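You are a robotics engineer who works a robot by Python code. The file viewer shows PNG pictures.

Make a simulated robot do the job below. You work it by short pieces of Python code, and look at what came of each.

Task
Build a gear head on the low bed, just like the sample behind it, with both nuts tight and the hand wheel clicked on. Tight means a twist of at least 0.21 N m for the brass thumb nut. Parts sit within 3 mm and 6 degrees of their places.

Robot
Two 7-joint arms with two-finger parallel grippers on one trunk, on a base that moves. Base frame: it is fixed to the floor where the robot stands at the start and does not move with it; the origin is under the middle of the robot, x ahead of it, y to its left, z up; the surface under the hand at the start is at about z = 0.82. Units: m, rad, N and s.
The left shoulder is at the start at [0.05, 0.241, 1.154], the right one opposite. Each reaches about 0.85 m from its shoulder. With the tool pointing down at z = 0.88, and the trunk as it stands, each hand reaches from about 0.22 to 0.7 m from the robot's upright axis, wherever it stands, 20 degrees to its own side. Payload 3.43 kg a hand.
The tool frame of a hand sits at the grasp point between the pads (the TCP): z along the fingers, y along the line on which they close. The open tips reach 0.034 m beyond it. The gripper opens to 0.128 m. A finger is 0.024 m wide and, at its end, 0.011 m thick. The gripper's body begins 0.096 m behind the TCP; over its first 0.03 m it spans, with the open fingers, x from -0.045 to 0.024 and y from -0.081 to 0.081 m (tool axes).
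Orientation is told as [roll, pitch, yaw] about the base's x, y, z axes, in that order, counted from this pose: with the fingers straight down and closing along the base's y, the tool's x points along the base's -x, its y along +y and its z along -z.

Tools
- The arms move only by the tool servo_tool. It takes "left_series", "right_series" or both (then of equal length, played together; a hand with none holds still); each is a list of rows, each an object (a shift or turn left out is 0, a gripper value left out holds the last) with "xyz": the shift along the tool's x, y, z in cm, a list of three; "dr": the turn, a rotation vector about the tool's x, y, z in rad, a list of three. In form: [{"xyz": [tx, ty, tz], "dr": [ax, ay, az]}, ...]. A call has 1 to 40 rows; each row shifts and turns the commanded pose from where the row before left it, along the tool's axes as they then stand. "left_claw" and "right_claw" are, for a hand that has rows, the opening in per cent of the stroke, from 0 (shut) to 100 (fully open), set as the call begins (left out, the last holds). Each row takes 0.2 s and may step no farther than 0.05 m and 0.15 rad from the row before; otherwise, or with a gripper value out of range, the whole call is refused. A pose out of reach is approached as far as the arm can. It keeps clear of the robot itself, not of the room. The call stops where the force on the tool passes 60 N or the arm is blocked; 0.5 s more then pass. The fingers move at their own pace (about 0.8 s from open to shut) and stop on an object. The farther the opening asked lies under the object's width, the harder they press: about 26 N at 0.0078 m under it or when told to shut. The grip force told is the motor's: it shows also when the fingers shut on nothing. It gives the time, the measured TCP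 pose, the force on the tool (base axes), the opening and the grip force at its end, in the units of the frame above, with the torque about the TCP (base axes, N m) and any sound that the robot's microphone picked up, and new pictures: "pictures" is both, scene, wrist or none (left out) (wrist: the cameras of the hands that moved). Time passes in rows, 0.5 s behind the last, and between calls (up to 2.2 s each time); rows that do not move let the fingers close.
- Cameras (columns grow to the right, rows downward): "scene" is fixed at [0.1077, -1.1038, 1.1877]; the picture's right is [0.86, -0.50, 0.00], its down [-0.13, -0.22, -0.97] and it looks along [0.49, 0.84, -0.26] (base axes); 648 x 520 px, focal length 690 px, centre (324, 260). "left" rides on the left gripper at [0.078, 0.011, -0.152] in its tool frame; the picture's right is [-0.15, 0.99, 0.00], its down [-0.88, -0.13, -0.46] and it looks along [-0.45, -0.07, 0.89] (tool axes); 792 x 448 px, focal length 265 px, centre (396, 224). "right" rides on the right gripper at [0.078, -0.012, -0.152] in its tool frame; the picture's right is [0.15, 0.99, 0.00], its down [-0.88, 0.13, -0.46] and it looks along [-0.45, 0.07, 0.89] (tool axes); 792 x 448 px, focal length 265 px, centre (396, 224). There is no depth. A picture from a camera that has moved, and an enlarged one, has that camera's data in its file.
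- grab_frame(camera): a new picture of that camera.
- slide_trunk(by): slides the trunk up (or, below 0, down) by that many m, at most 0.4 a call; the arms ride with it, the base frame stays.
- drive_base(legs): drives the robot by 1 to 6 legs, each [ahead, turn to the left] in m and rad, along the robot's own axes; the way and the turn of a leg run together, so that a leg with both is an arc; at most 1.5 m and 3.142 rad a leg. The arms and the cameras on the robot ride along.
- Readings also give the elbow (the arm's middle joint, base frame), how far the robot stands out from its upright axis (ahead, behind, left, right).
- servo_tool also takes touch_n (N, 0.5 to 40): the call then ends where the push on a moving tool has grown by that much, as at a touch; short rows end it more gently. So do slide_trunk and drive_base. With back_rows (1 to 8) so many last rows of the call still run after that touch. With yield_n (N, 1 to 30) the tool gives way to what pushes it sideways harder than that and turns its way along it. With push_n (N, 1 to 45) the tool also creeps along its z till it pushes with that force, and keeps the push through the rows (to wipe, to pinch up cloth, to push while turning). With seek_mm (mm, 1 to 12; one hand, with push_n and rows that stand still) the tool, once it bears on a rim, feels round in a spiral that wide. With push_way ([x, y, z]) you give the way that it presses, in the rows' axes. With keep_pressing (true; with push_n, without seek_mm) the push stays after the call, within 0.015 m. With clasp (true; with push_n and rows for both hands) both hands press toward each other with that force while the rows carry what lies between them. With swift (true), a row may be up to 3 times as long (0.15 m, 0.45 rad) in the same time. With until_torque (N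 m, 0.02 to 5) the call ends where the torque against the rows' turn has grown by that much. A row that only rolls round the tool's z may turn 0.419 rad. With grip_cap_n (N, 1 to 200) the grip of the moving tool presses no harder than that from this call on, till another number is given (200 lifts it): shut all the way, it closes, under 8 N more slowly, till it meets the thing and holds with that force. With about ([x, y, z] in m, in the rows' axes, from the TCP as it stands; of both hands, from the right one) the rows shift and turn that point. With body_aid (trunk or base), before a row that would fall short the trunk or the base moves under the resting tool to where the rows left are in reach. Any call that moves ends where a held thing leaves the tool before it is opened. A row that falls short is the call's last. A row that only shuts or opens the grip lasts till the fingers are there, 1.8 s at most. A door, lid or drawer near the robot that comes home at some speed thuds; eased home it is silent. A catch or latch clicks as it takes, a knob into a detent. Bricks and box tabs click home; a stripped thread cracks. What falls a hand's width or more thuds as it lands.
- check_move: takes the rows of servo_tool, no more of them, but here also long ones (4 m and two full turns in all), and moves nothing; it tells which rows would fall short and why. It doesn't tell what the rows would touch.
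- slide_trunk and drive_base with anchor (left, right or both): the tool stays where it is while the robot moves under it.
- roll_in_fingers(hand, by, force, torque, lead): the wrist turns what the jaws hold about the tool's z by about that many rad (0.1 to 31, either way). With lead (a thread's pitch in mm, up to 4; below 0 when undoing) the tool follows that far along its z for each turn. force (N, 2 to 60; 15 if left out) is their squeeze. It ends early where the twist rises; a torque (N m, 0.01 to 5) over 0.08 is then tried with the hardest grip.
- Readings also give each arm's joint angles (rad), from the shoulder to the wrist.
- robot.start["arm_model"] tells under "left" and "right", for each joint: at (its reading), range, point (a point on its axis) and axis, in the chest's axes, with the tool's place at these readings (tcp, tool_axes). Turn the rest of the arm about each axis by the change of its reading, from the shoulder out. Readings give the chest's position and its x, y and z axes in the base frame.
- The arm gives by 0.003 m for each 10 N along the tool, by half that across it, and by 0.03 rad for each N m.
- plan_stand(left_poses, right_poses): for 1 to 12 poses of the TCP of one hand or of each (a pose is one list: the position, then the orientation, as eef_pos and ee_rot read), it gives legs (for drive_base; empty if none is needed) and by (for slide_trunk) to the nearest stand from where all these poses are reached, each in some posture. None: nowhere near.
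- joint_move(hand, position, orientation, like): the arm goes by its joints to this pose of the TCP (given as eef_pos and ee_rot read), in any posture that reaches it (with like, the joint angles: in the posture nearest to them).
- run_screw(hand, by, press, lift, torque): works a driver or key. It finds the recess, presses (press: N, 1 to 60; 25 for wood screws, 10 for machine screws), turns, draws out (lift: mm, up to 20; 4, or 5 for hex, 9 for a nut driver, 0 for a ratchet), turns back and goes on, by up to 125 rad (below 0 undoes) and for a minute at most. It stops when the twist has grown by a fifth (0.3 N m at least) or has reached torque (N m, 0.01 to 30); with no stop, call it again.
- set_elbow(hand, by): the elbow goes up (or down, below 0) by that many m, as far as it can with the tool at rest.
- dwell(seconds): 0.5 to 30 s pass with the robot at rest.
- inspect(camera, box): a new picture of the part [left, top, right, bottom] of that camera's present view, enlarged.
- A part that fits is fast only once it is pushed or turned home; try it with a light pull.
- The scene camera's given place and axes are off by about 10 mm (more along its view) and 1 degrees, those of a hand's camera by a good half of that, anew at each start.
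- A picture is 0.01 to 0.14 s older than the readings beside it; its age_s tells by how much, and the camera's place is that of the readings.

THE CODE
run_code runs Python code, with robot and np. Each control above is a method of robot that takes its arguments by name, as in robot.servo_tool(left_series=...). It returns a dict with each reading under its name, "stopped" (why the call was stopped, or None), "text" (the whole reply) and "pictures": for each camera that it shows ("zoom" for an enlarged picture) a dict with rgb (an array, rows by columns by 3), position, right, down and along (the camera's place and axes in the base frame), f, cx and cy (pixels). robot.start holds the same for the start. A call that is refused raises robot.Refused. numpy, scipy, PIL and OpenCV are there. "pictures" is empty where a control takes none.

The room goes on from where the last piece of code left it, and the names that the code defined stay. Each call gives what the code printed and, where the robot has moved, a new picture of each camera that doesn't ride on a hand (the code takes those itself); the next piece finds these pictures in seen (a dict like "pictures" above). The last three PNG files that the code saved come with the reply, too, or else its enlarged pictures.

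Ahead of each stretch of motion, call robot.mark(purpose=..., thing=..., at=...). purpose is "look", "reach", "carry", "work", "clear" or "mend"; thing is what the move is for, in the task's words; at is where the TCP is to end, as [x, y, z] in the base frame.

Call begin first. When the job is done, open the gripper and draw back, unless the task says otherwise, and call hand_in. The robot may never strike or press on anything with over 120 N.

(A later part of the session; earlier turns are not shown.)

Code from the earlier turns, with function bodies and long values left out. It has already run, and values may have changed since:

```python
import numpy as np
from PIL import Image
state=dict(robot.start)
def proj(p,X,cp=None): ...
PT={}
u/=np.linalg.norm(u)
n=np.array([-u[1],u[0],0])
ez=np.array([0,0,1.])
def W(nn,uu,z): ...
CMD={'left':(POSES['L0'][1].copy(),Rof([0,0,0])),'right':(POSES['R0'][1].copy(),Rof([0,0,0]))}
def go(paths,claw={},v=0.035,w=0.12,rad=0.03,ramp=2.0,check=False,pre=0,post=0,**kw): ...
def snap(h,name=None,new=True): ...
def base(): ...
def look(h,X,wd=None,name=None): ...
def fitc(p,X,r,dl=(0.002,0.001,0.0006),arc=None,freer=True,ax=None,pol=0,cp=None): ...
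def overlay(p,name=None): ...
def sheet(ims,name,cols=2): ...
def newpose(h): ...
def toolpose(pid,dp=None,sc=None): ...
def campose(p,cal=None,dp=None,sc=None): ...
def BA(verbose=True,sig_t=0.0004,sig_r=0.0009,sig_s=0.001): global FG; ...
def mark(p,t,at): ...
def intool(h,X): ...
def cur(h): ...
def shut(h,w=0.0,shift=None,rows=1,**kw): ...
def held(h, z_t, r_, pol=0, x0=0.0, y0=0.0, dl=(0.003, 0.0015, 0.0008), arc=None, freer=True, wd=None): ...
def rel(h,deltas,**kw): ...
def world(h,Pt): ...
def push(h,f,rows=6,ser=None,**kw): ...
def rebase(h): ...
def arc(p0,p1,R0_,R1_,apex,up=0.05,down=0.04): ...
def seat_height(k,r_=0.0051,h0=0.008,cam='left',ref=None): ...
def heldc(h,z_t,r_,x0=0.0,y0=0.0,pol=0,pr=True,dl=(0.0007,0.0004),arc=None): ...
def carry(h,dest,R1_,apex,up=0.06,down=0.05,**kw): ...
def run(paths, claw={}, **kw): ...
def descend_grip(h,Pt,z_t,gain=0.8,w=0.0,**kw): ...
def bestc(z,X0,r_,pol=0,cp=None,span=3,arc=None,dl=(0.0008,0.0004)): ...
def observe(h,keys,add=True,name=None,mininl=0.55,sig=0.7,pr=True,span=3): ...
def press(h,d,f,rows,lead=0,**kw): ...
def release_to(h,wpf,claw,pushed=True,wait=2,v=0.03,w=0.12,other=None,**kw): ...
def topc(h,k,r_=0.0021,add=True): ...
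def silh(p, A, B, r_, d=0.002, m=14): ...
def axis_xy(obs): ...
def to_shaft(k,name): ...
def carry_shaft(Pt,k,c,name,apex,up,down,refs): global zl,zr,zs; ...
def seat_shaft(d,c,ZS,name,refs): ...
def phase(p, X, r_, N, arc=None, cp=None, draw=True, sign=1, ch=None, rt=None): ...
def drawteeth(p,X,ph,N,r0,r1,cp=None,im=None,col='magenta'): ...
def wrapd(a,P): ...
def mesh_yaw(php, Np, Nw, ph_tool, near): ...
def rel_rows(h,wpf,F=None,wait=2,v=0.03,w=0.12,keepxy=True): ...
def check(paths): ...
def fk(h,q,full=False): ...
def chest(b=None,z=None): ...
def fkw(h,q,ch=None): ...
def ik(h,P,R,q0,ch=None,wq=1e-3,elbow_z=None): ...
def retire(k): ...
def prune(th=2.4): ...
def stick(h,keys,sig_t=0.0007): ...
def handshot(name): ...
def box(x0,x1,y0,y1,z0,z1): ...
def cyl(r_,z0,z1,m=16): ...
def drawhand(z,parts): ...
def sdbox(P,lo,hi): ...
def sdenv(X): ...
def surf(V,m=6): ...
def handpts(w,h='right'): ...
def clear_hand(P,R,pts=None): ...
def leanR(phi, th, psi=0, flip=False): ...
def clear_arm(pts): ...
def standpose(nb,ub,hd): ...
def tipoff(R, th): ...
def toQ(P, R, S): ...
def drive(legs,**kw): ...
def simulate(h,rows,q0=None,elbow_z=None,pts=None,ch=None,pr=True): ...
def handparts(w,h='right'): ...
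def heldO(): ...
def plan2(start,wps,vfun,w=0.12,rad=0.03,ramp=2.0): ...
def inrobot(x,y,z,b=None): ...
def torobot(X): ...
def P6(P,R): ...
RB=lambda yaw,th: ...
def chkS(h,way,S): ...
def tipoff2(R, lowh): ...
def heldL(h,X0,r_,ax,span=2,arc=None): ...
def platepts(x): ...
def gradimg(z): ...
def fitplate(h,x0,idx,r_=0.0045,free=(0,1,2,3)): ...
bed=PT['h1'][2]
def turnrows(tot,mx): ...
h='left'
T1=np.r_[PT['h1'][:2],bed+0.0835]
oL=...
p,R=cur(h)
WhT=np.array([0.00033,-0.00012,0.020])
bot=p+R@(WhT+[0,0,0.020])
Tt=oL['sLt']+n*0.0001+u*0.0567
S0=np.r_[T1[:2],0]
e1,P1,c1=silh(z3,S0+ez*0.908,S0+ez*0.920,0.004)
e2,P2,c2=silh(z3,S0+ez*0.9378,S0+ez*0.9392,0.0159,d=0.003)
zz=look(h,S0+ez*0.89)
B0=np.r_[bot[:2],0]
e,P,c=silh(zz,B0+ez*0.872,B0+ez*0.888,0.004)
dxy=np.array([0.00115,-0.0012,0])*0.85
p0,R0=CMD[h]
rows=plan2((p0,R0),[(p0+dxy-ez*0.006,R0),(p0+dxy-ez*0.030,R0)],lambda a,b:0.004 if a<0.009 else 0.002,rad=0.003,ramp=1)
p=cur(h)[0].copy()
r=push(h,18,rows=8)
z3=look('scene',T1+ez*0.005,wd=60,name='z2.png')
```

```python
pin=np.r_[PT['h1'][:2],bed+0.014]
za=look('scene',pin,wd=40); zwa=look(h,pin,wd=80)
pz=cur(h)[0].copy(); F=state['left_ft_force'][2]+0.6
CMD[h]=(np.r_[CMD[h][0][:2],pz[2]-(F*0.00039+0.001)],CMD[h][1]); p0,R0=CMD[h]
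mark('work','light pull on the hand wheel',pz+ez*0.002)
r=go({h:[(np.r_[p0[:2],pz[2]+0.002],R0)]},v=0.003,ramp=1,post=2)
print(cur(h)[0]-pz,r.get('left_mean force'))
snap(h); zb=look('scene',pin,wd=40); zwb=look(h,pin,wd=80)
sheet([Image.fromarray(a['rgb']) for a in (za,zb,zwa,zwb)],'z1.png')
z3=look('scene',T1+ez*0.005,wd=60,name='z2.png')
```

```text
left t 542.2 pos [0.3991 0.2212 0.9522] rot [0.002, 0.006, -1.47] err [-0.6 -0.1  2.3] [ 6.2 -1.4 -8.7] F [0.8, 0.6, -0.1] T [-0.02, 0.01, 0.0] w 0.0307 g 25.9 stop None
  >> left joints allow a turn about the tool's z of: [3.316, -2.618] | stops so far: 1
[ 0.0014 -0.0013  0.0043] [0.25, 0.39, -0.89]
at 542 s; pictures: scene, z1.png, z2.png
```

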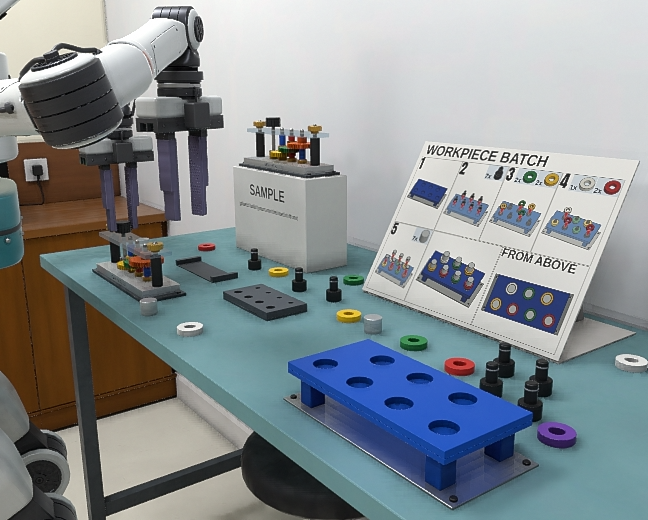

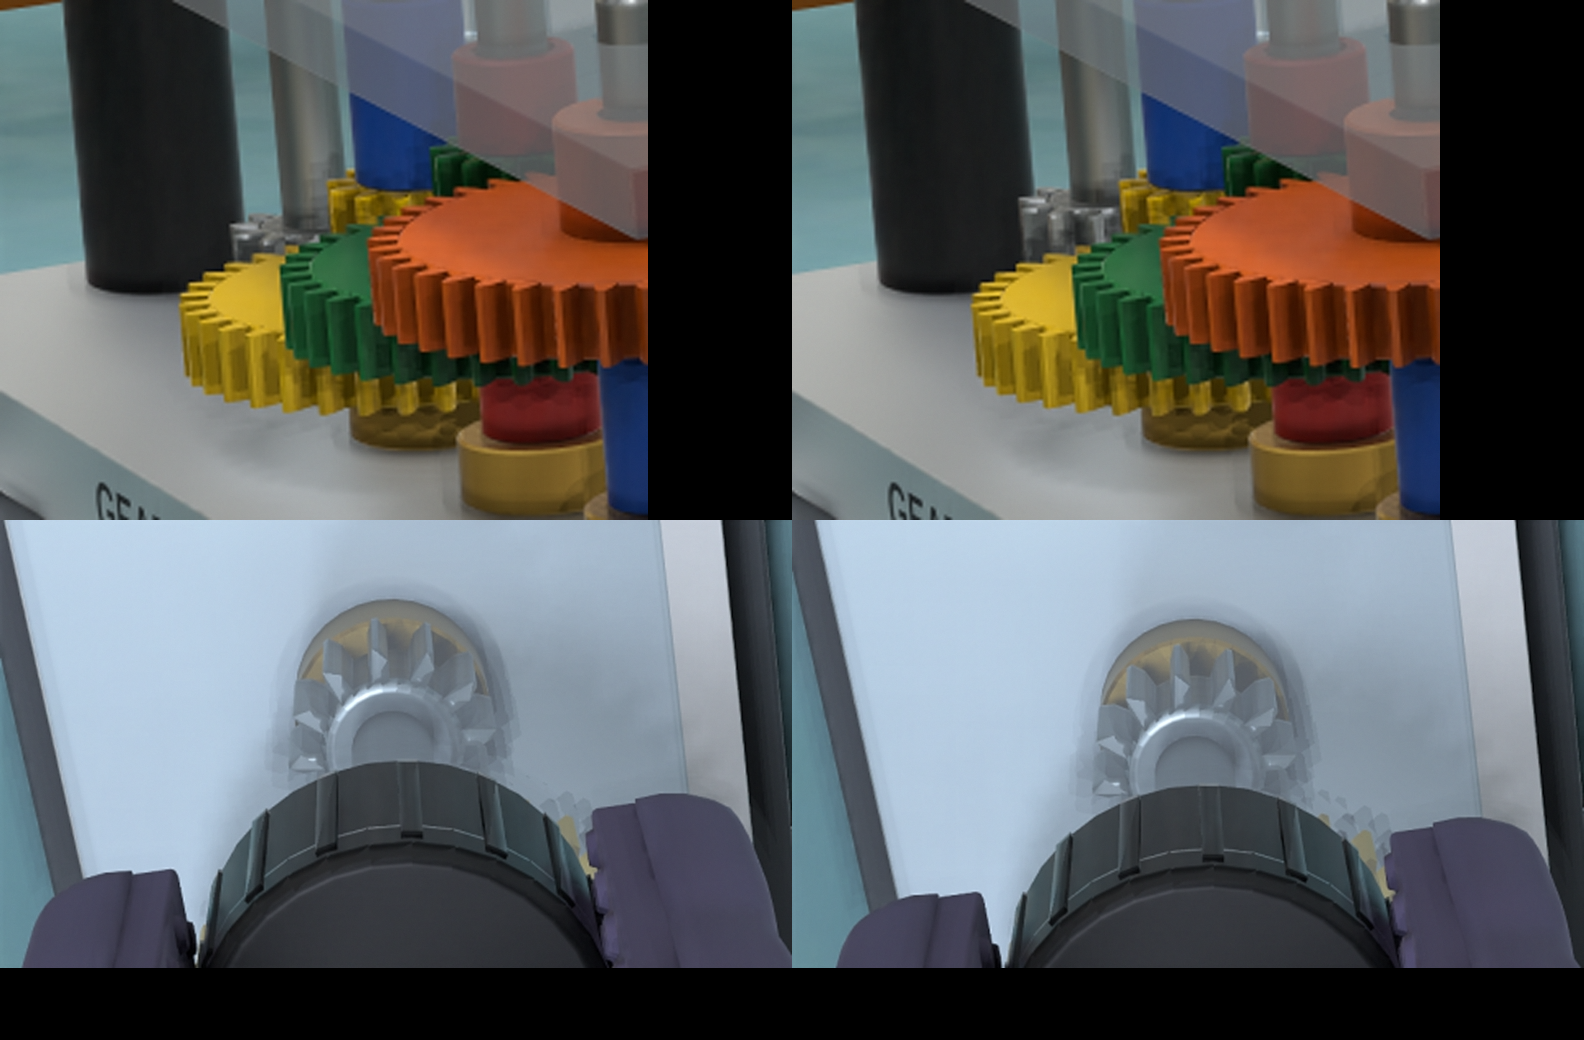

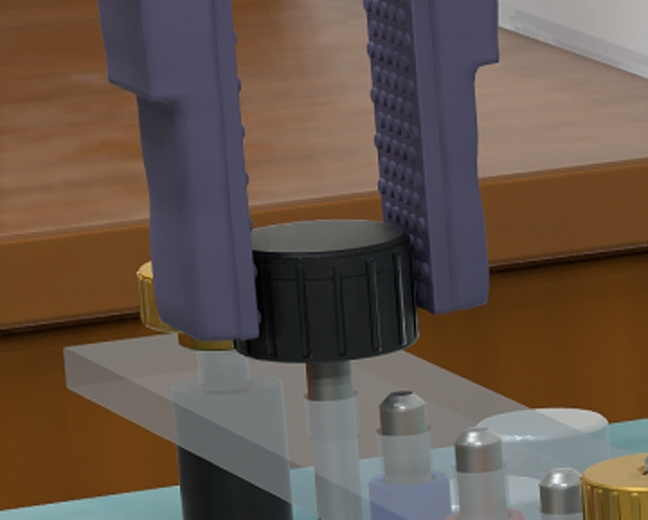

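```python
p=cur(h)[0].copy()
mark('work','seat the input shaft with the hand wheel again',p-ez*0.0035)
r=rel(h,[-ez*0.005],v=0.0016,ramp=1,touch_n=4)
print(cur(h)[0]-p)
snap(h); zc=look('scene',pin,wd=40); sheet([Image.fromarray(a['rgb']) for a in (za,zc)],'z1.png')
z3=look('scene',T1+ez*0.005,wd=60,name='z2.png')
```

```text
left t 544.0 pos [0.399  0.2213 0.9483] rot [0.003, 0.006, -1.47] err [-0.1  0.1  1.1] [ 6.3 -2.4 -8.7] F [0.1, -0.3, 0.7] T [-0.02, -0.05, -0.01] w 0.0307 g 26.0 stop stopped in row 5 (left hand): the force on the tool changed by as much as was asked; the commanded pose now lies on the row's line, as far along as the tool got
  >> left joints allow a turn about the tool's z of: [3.316, -2.618] | stops so far: 1 | stopped in row 5 (left hand): the force on the tool changed by as much as was asked; the commanded pose now lies on the row's line, as far along as the tool got
[-0.0001  0.0001 -0.0039]
at 544 s; pictures: scene, z1.png, z2.png
```

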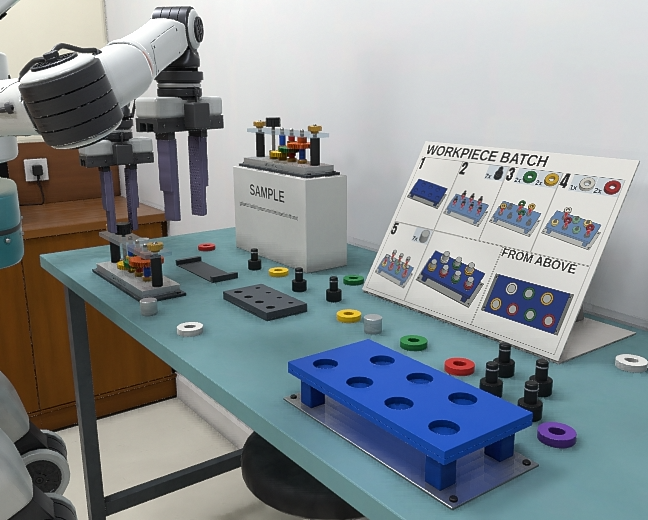

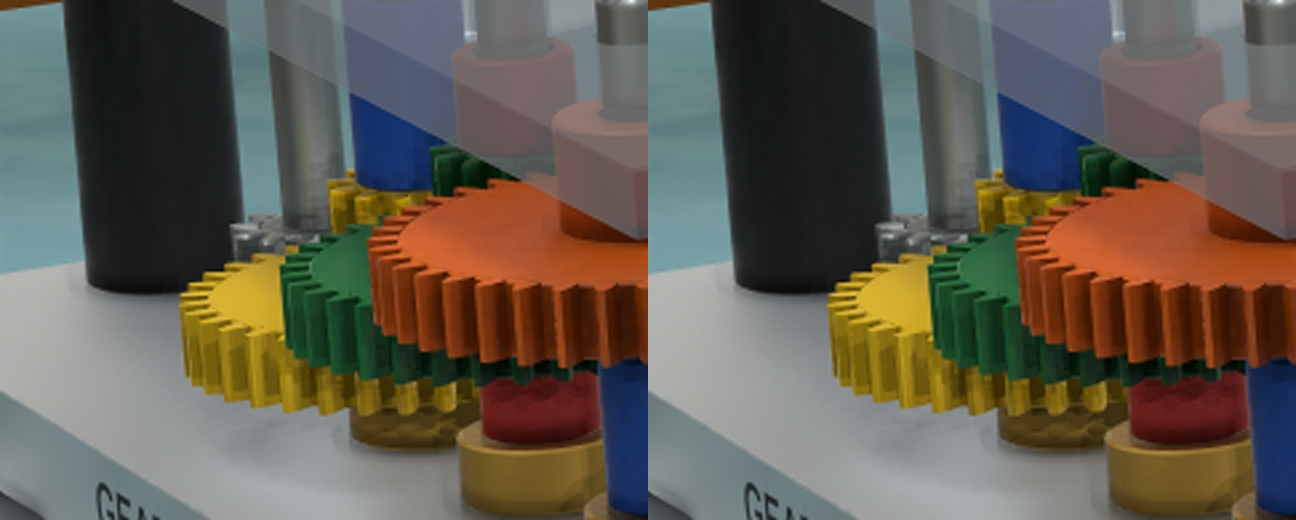

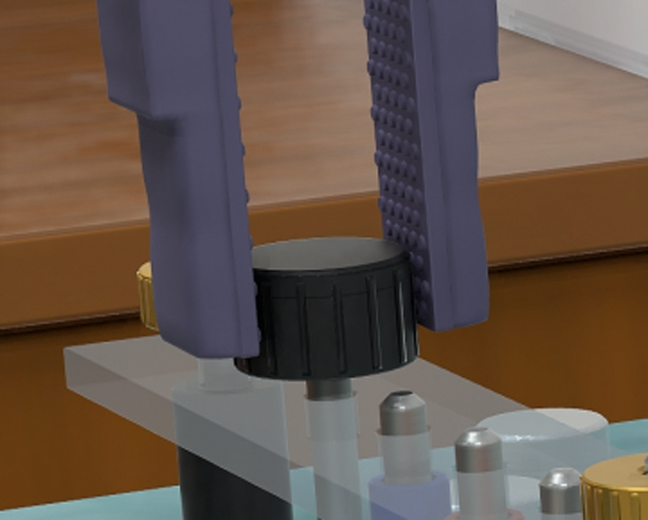

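```python
CMD[h]=(np.r_[CMD[h][0][:2],cur(h)[0][2]],CMD[h][1])
PE=W(0.42,-0.33,1.06)
st,rows=rel_rows(h,lambda p,R:[(p+ez*0.07,R,0.035),(PE,R)],F=None,wait=1,v=0.03)
simulate(h,rows,pts=handpts(0.07,h))
if check({h:rows}):
    CMD[h]=st; mark('clear','hand wheel',PE)
    r=run({h:rows},{h:0.07})
    snap('left','l.png'); snap('right')
    za=look('scene',W(0.4215,-0.128,0.885),wd=108); 
    zs=robot.inspect(camera='scene',box=[232,100,340,187])['pictures']['zoom']
    sheet([Image.fromarray(a['rgb']) for a in (za,zs)],'z1.png')
    zl=look('left',W(0.4215,-0.128,0.885),wd=180); zr=look('right',W(0.4215,-0.128,0.885),wd=180)
    sheet([Image.fromarray(a['rgb']) for a in (zl,zr) if a is not None],'z2.png',1)
```

```text
{} ik 0.0 [ 1.69  1.01 -1.11  2.35  2.04 -1.91  0.08]
12 rows: every row is in reach
left t 547.3 pos [0.3815 0.3747 1.0614] rot [-0.003, 0.002, -1.468] err [0.1 0.8 1.4] [ 1.7  3.2 -6.7] F [0.5, 0.5, 0.3] T [0.01, -0.01, 0.0] w 0.0695 g 0.0 stop None
  >> left joints allow a turn about the tool's z of: [3.142, -3.142] | stops so far: 1
at 547 s; pictures: scene, l.png, z1.png, z2.png
```

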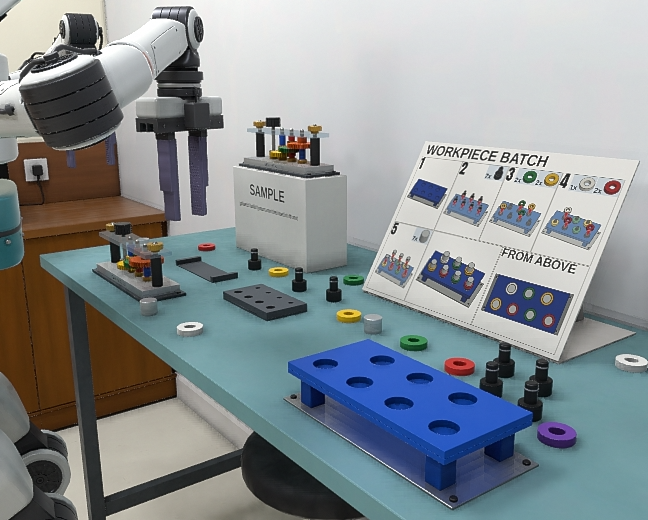

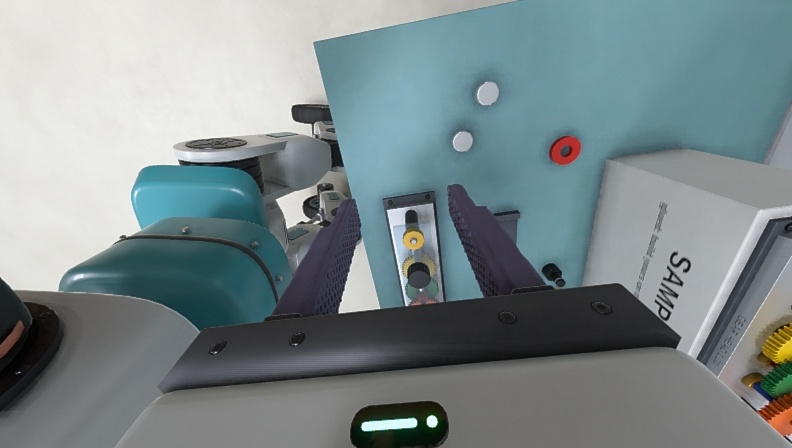

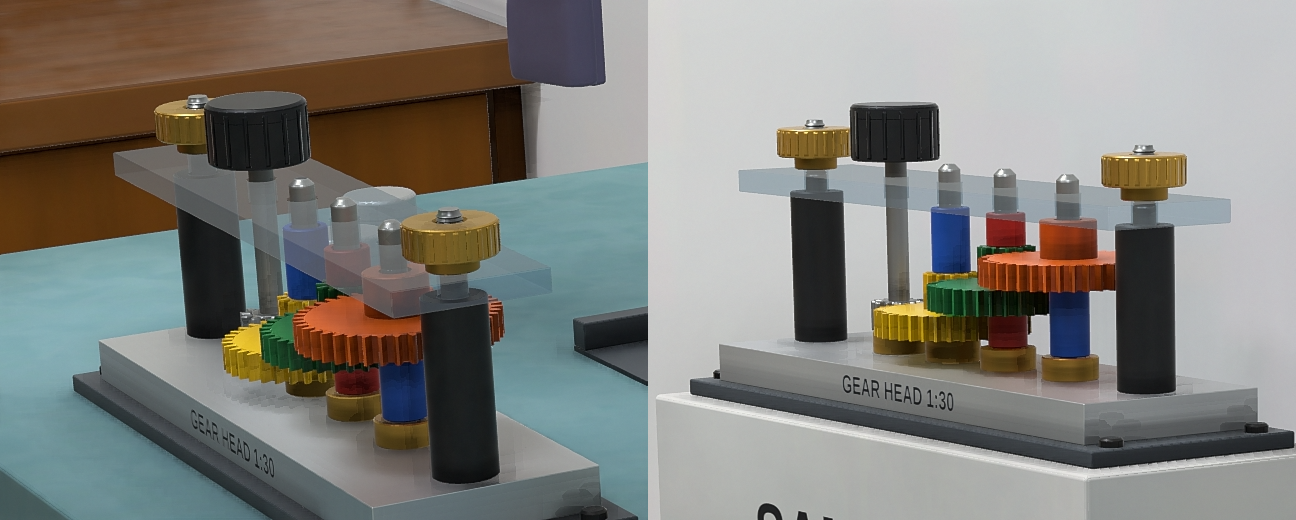

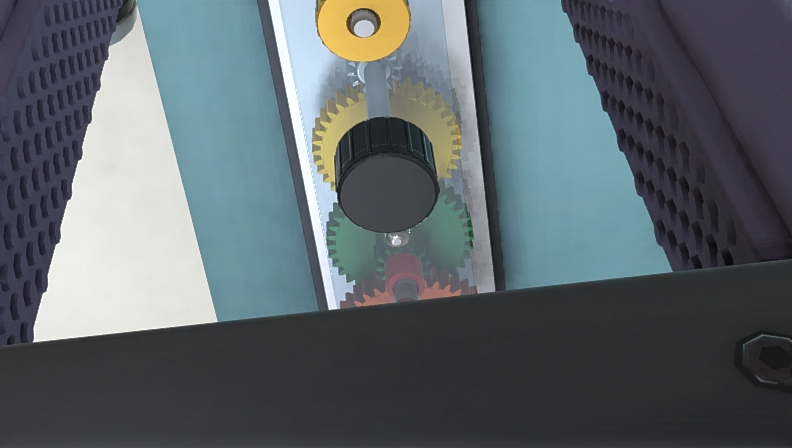

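```python
s0=robot.start['pictures']['scene']['rgb']; s1=robot.grab_frame(camera='scene')['pictures']['scene']['rgb']
sheet([Image.fromarray(s0).resize((972,780),Image.LANCZOS),Image.fromarray(s1).resize((972,780),Image.LANCZOS)],'z1.png')
z=look('scene',T1,wd=54); z['ov']=[]
Xs,rs,i_=fitc(z,np.r_[PT['sLt'][:2],bed+0.0815],0.003,dl=(0.001,0.0005))
th=np.linspace(0,2*np.pi,120)
for zz,rr in ((bed+0.090,0.0147),(bed+0.070,0.016)):
    c=np.r_[T1[:2]+np.array([0.0003,-0.0003]),zz]; z['ov'].append((proj(z,c+np.c_[np.cos(th),np.sin(th),0*th]*rr),proj(z,c)))
for zz,rr in ((bed+0.0795,0.0135),(bed+0.0635,0.008)):
    c=np.r_[PT['sLt'][:2],zz]; z['ov'].append((proj(z,c+np.c_[np.cos(th),np.sin(th),0*th]*rr),proj(z,c)))
overlay(z).resize((1296,1040),Image.LANCZOS).save('z2.png')
```

```text
at 547 s; pictures: z1.png, z2.png
```

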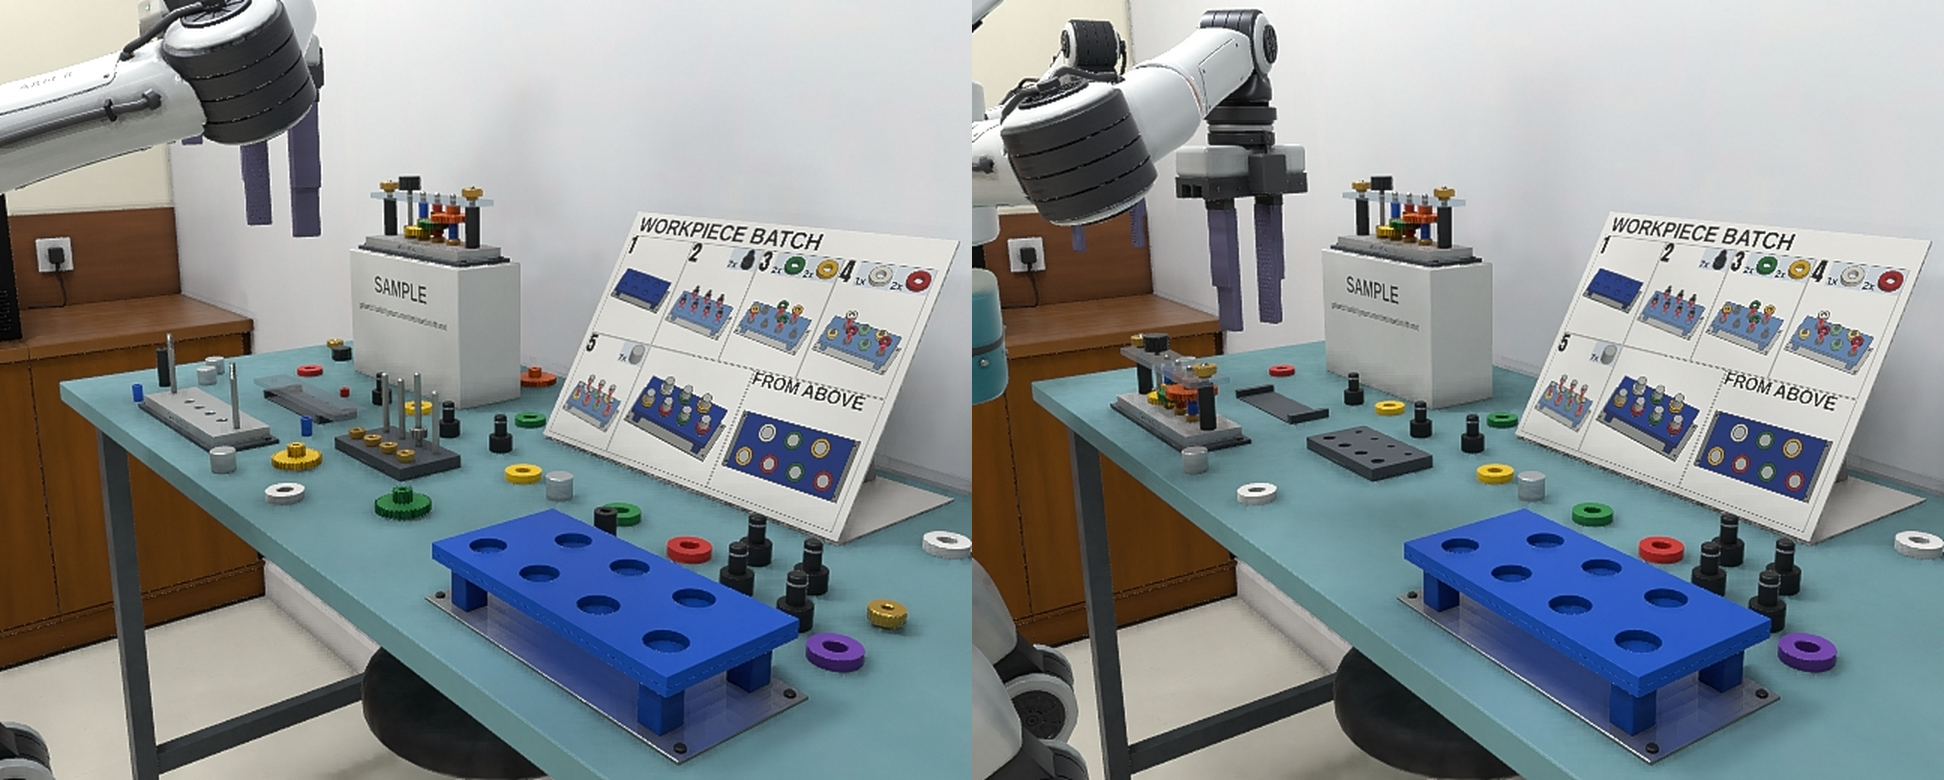

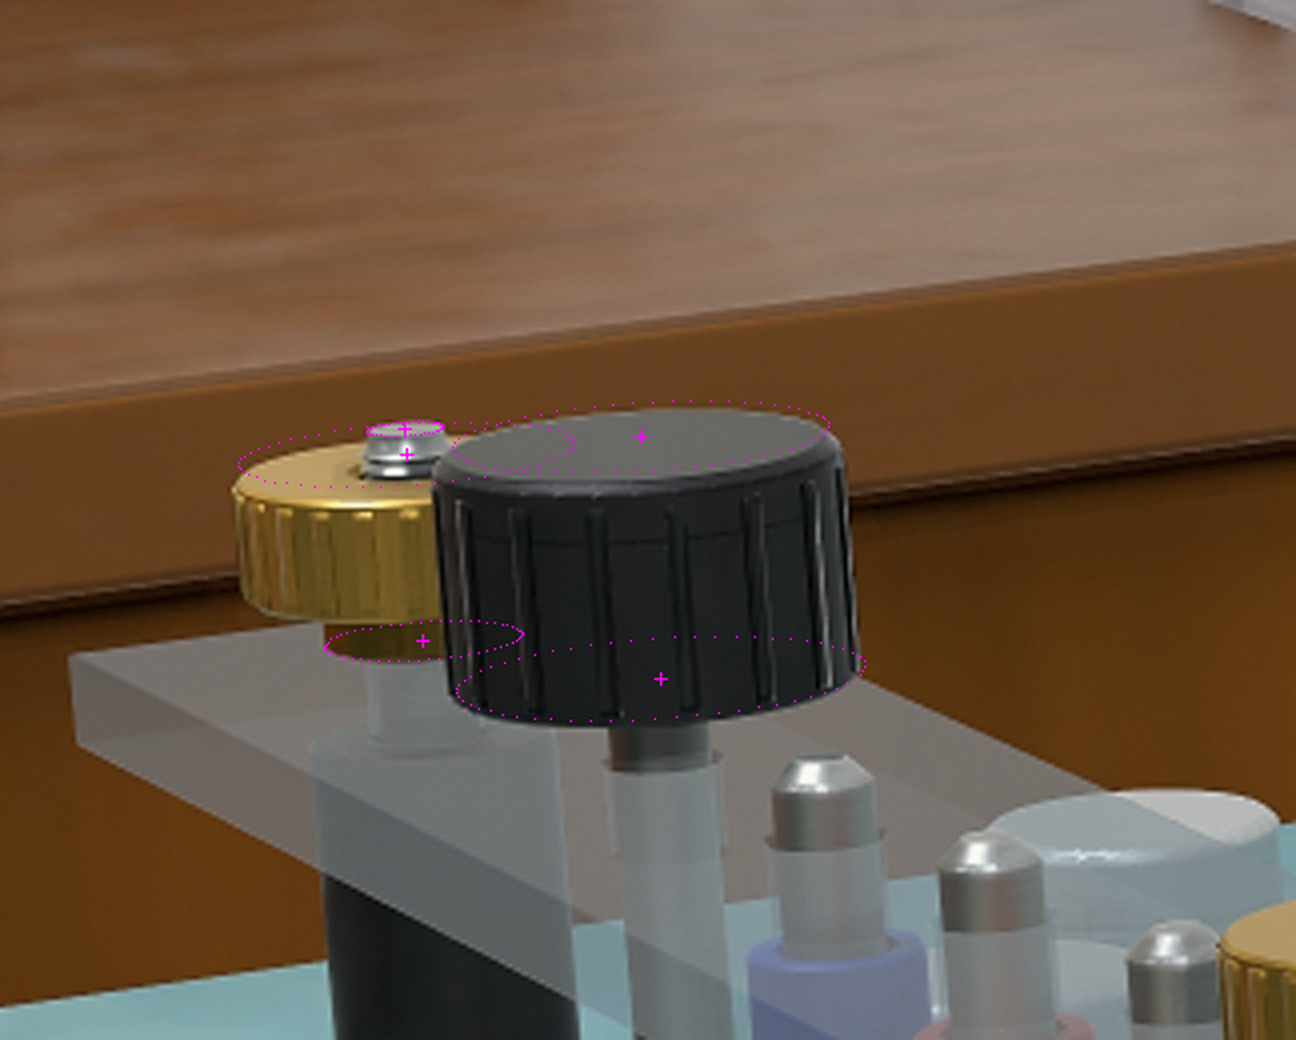

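Request:
hand_in()

```text
Handed in.
```

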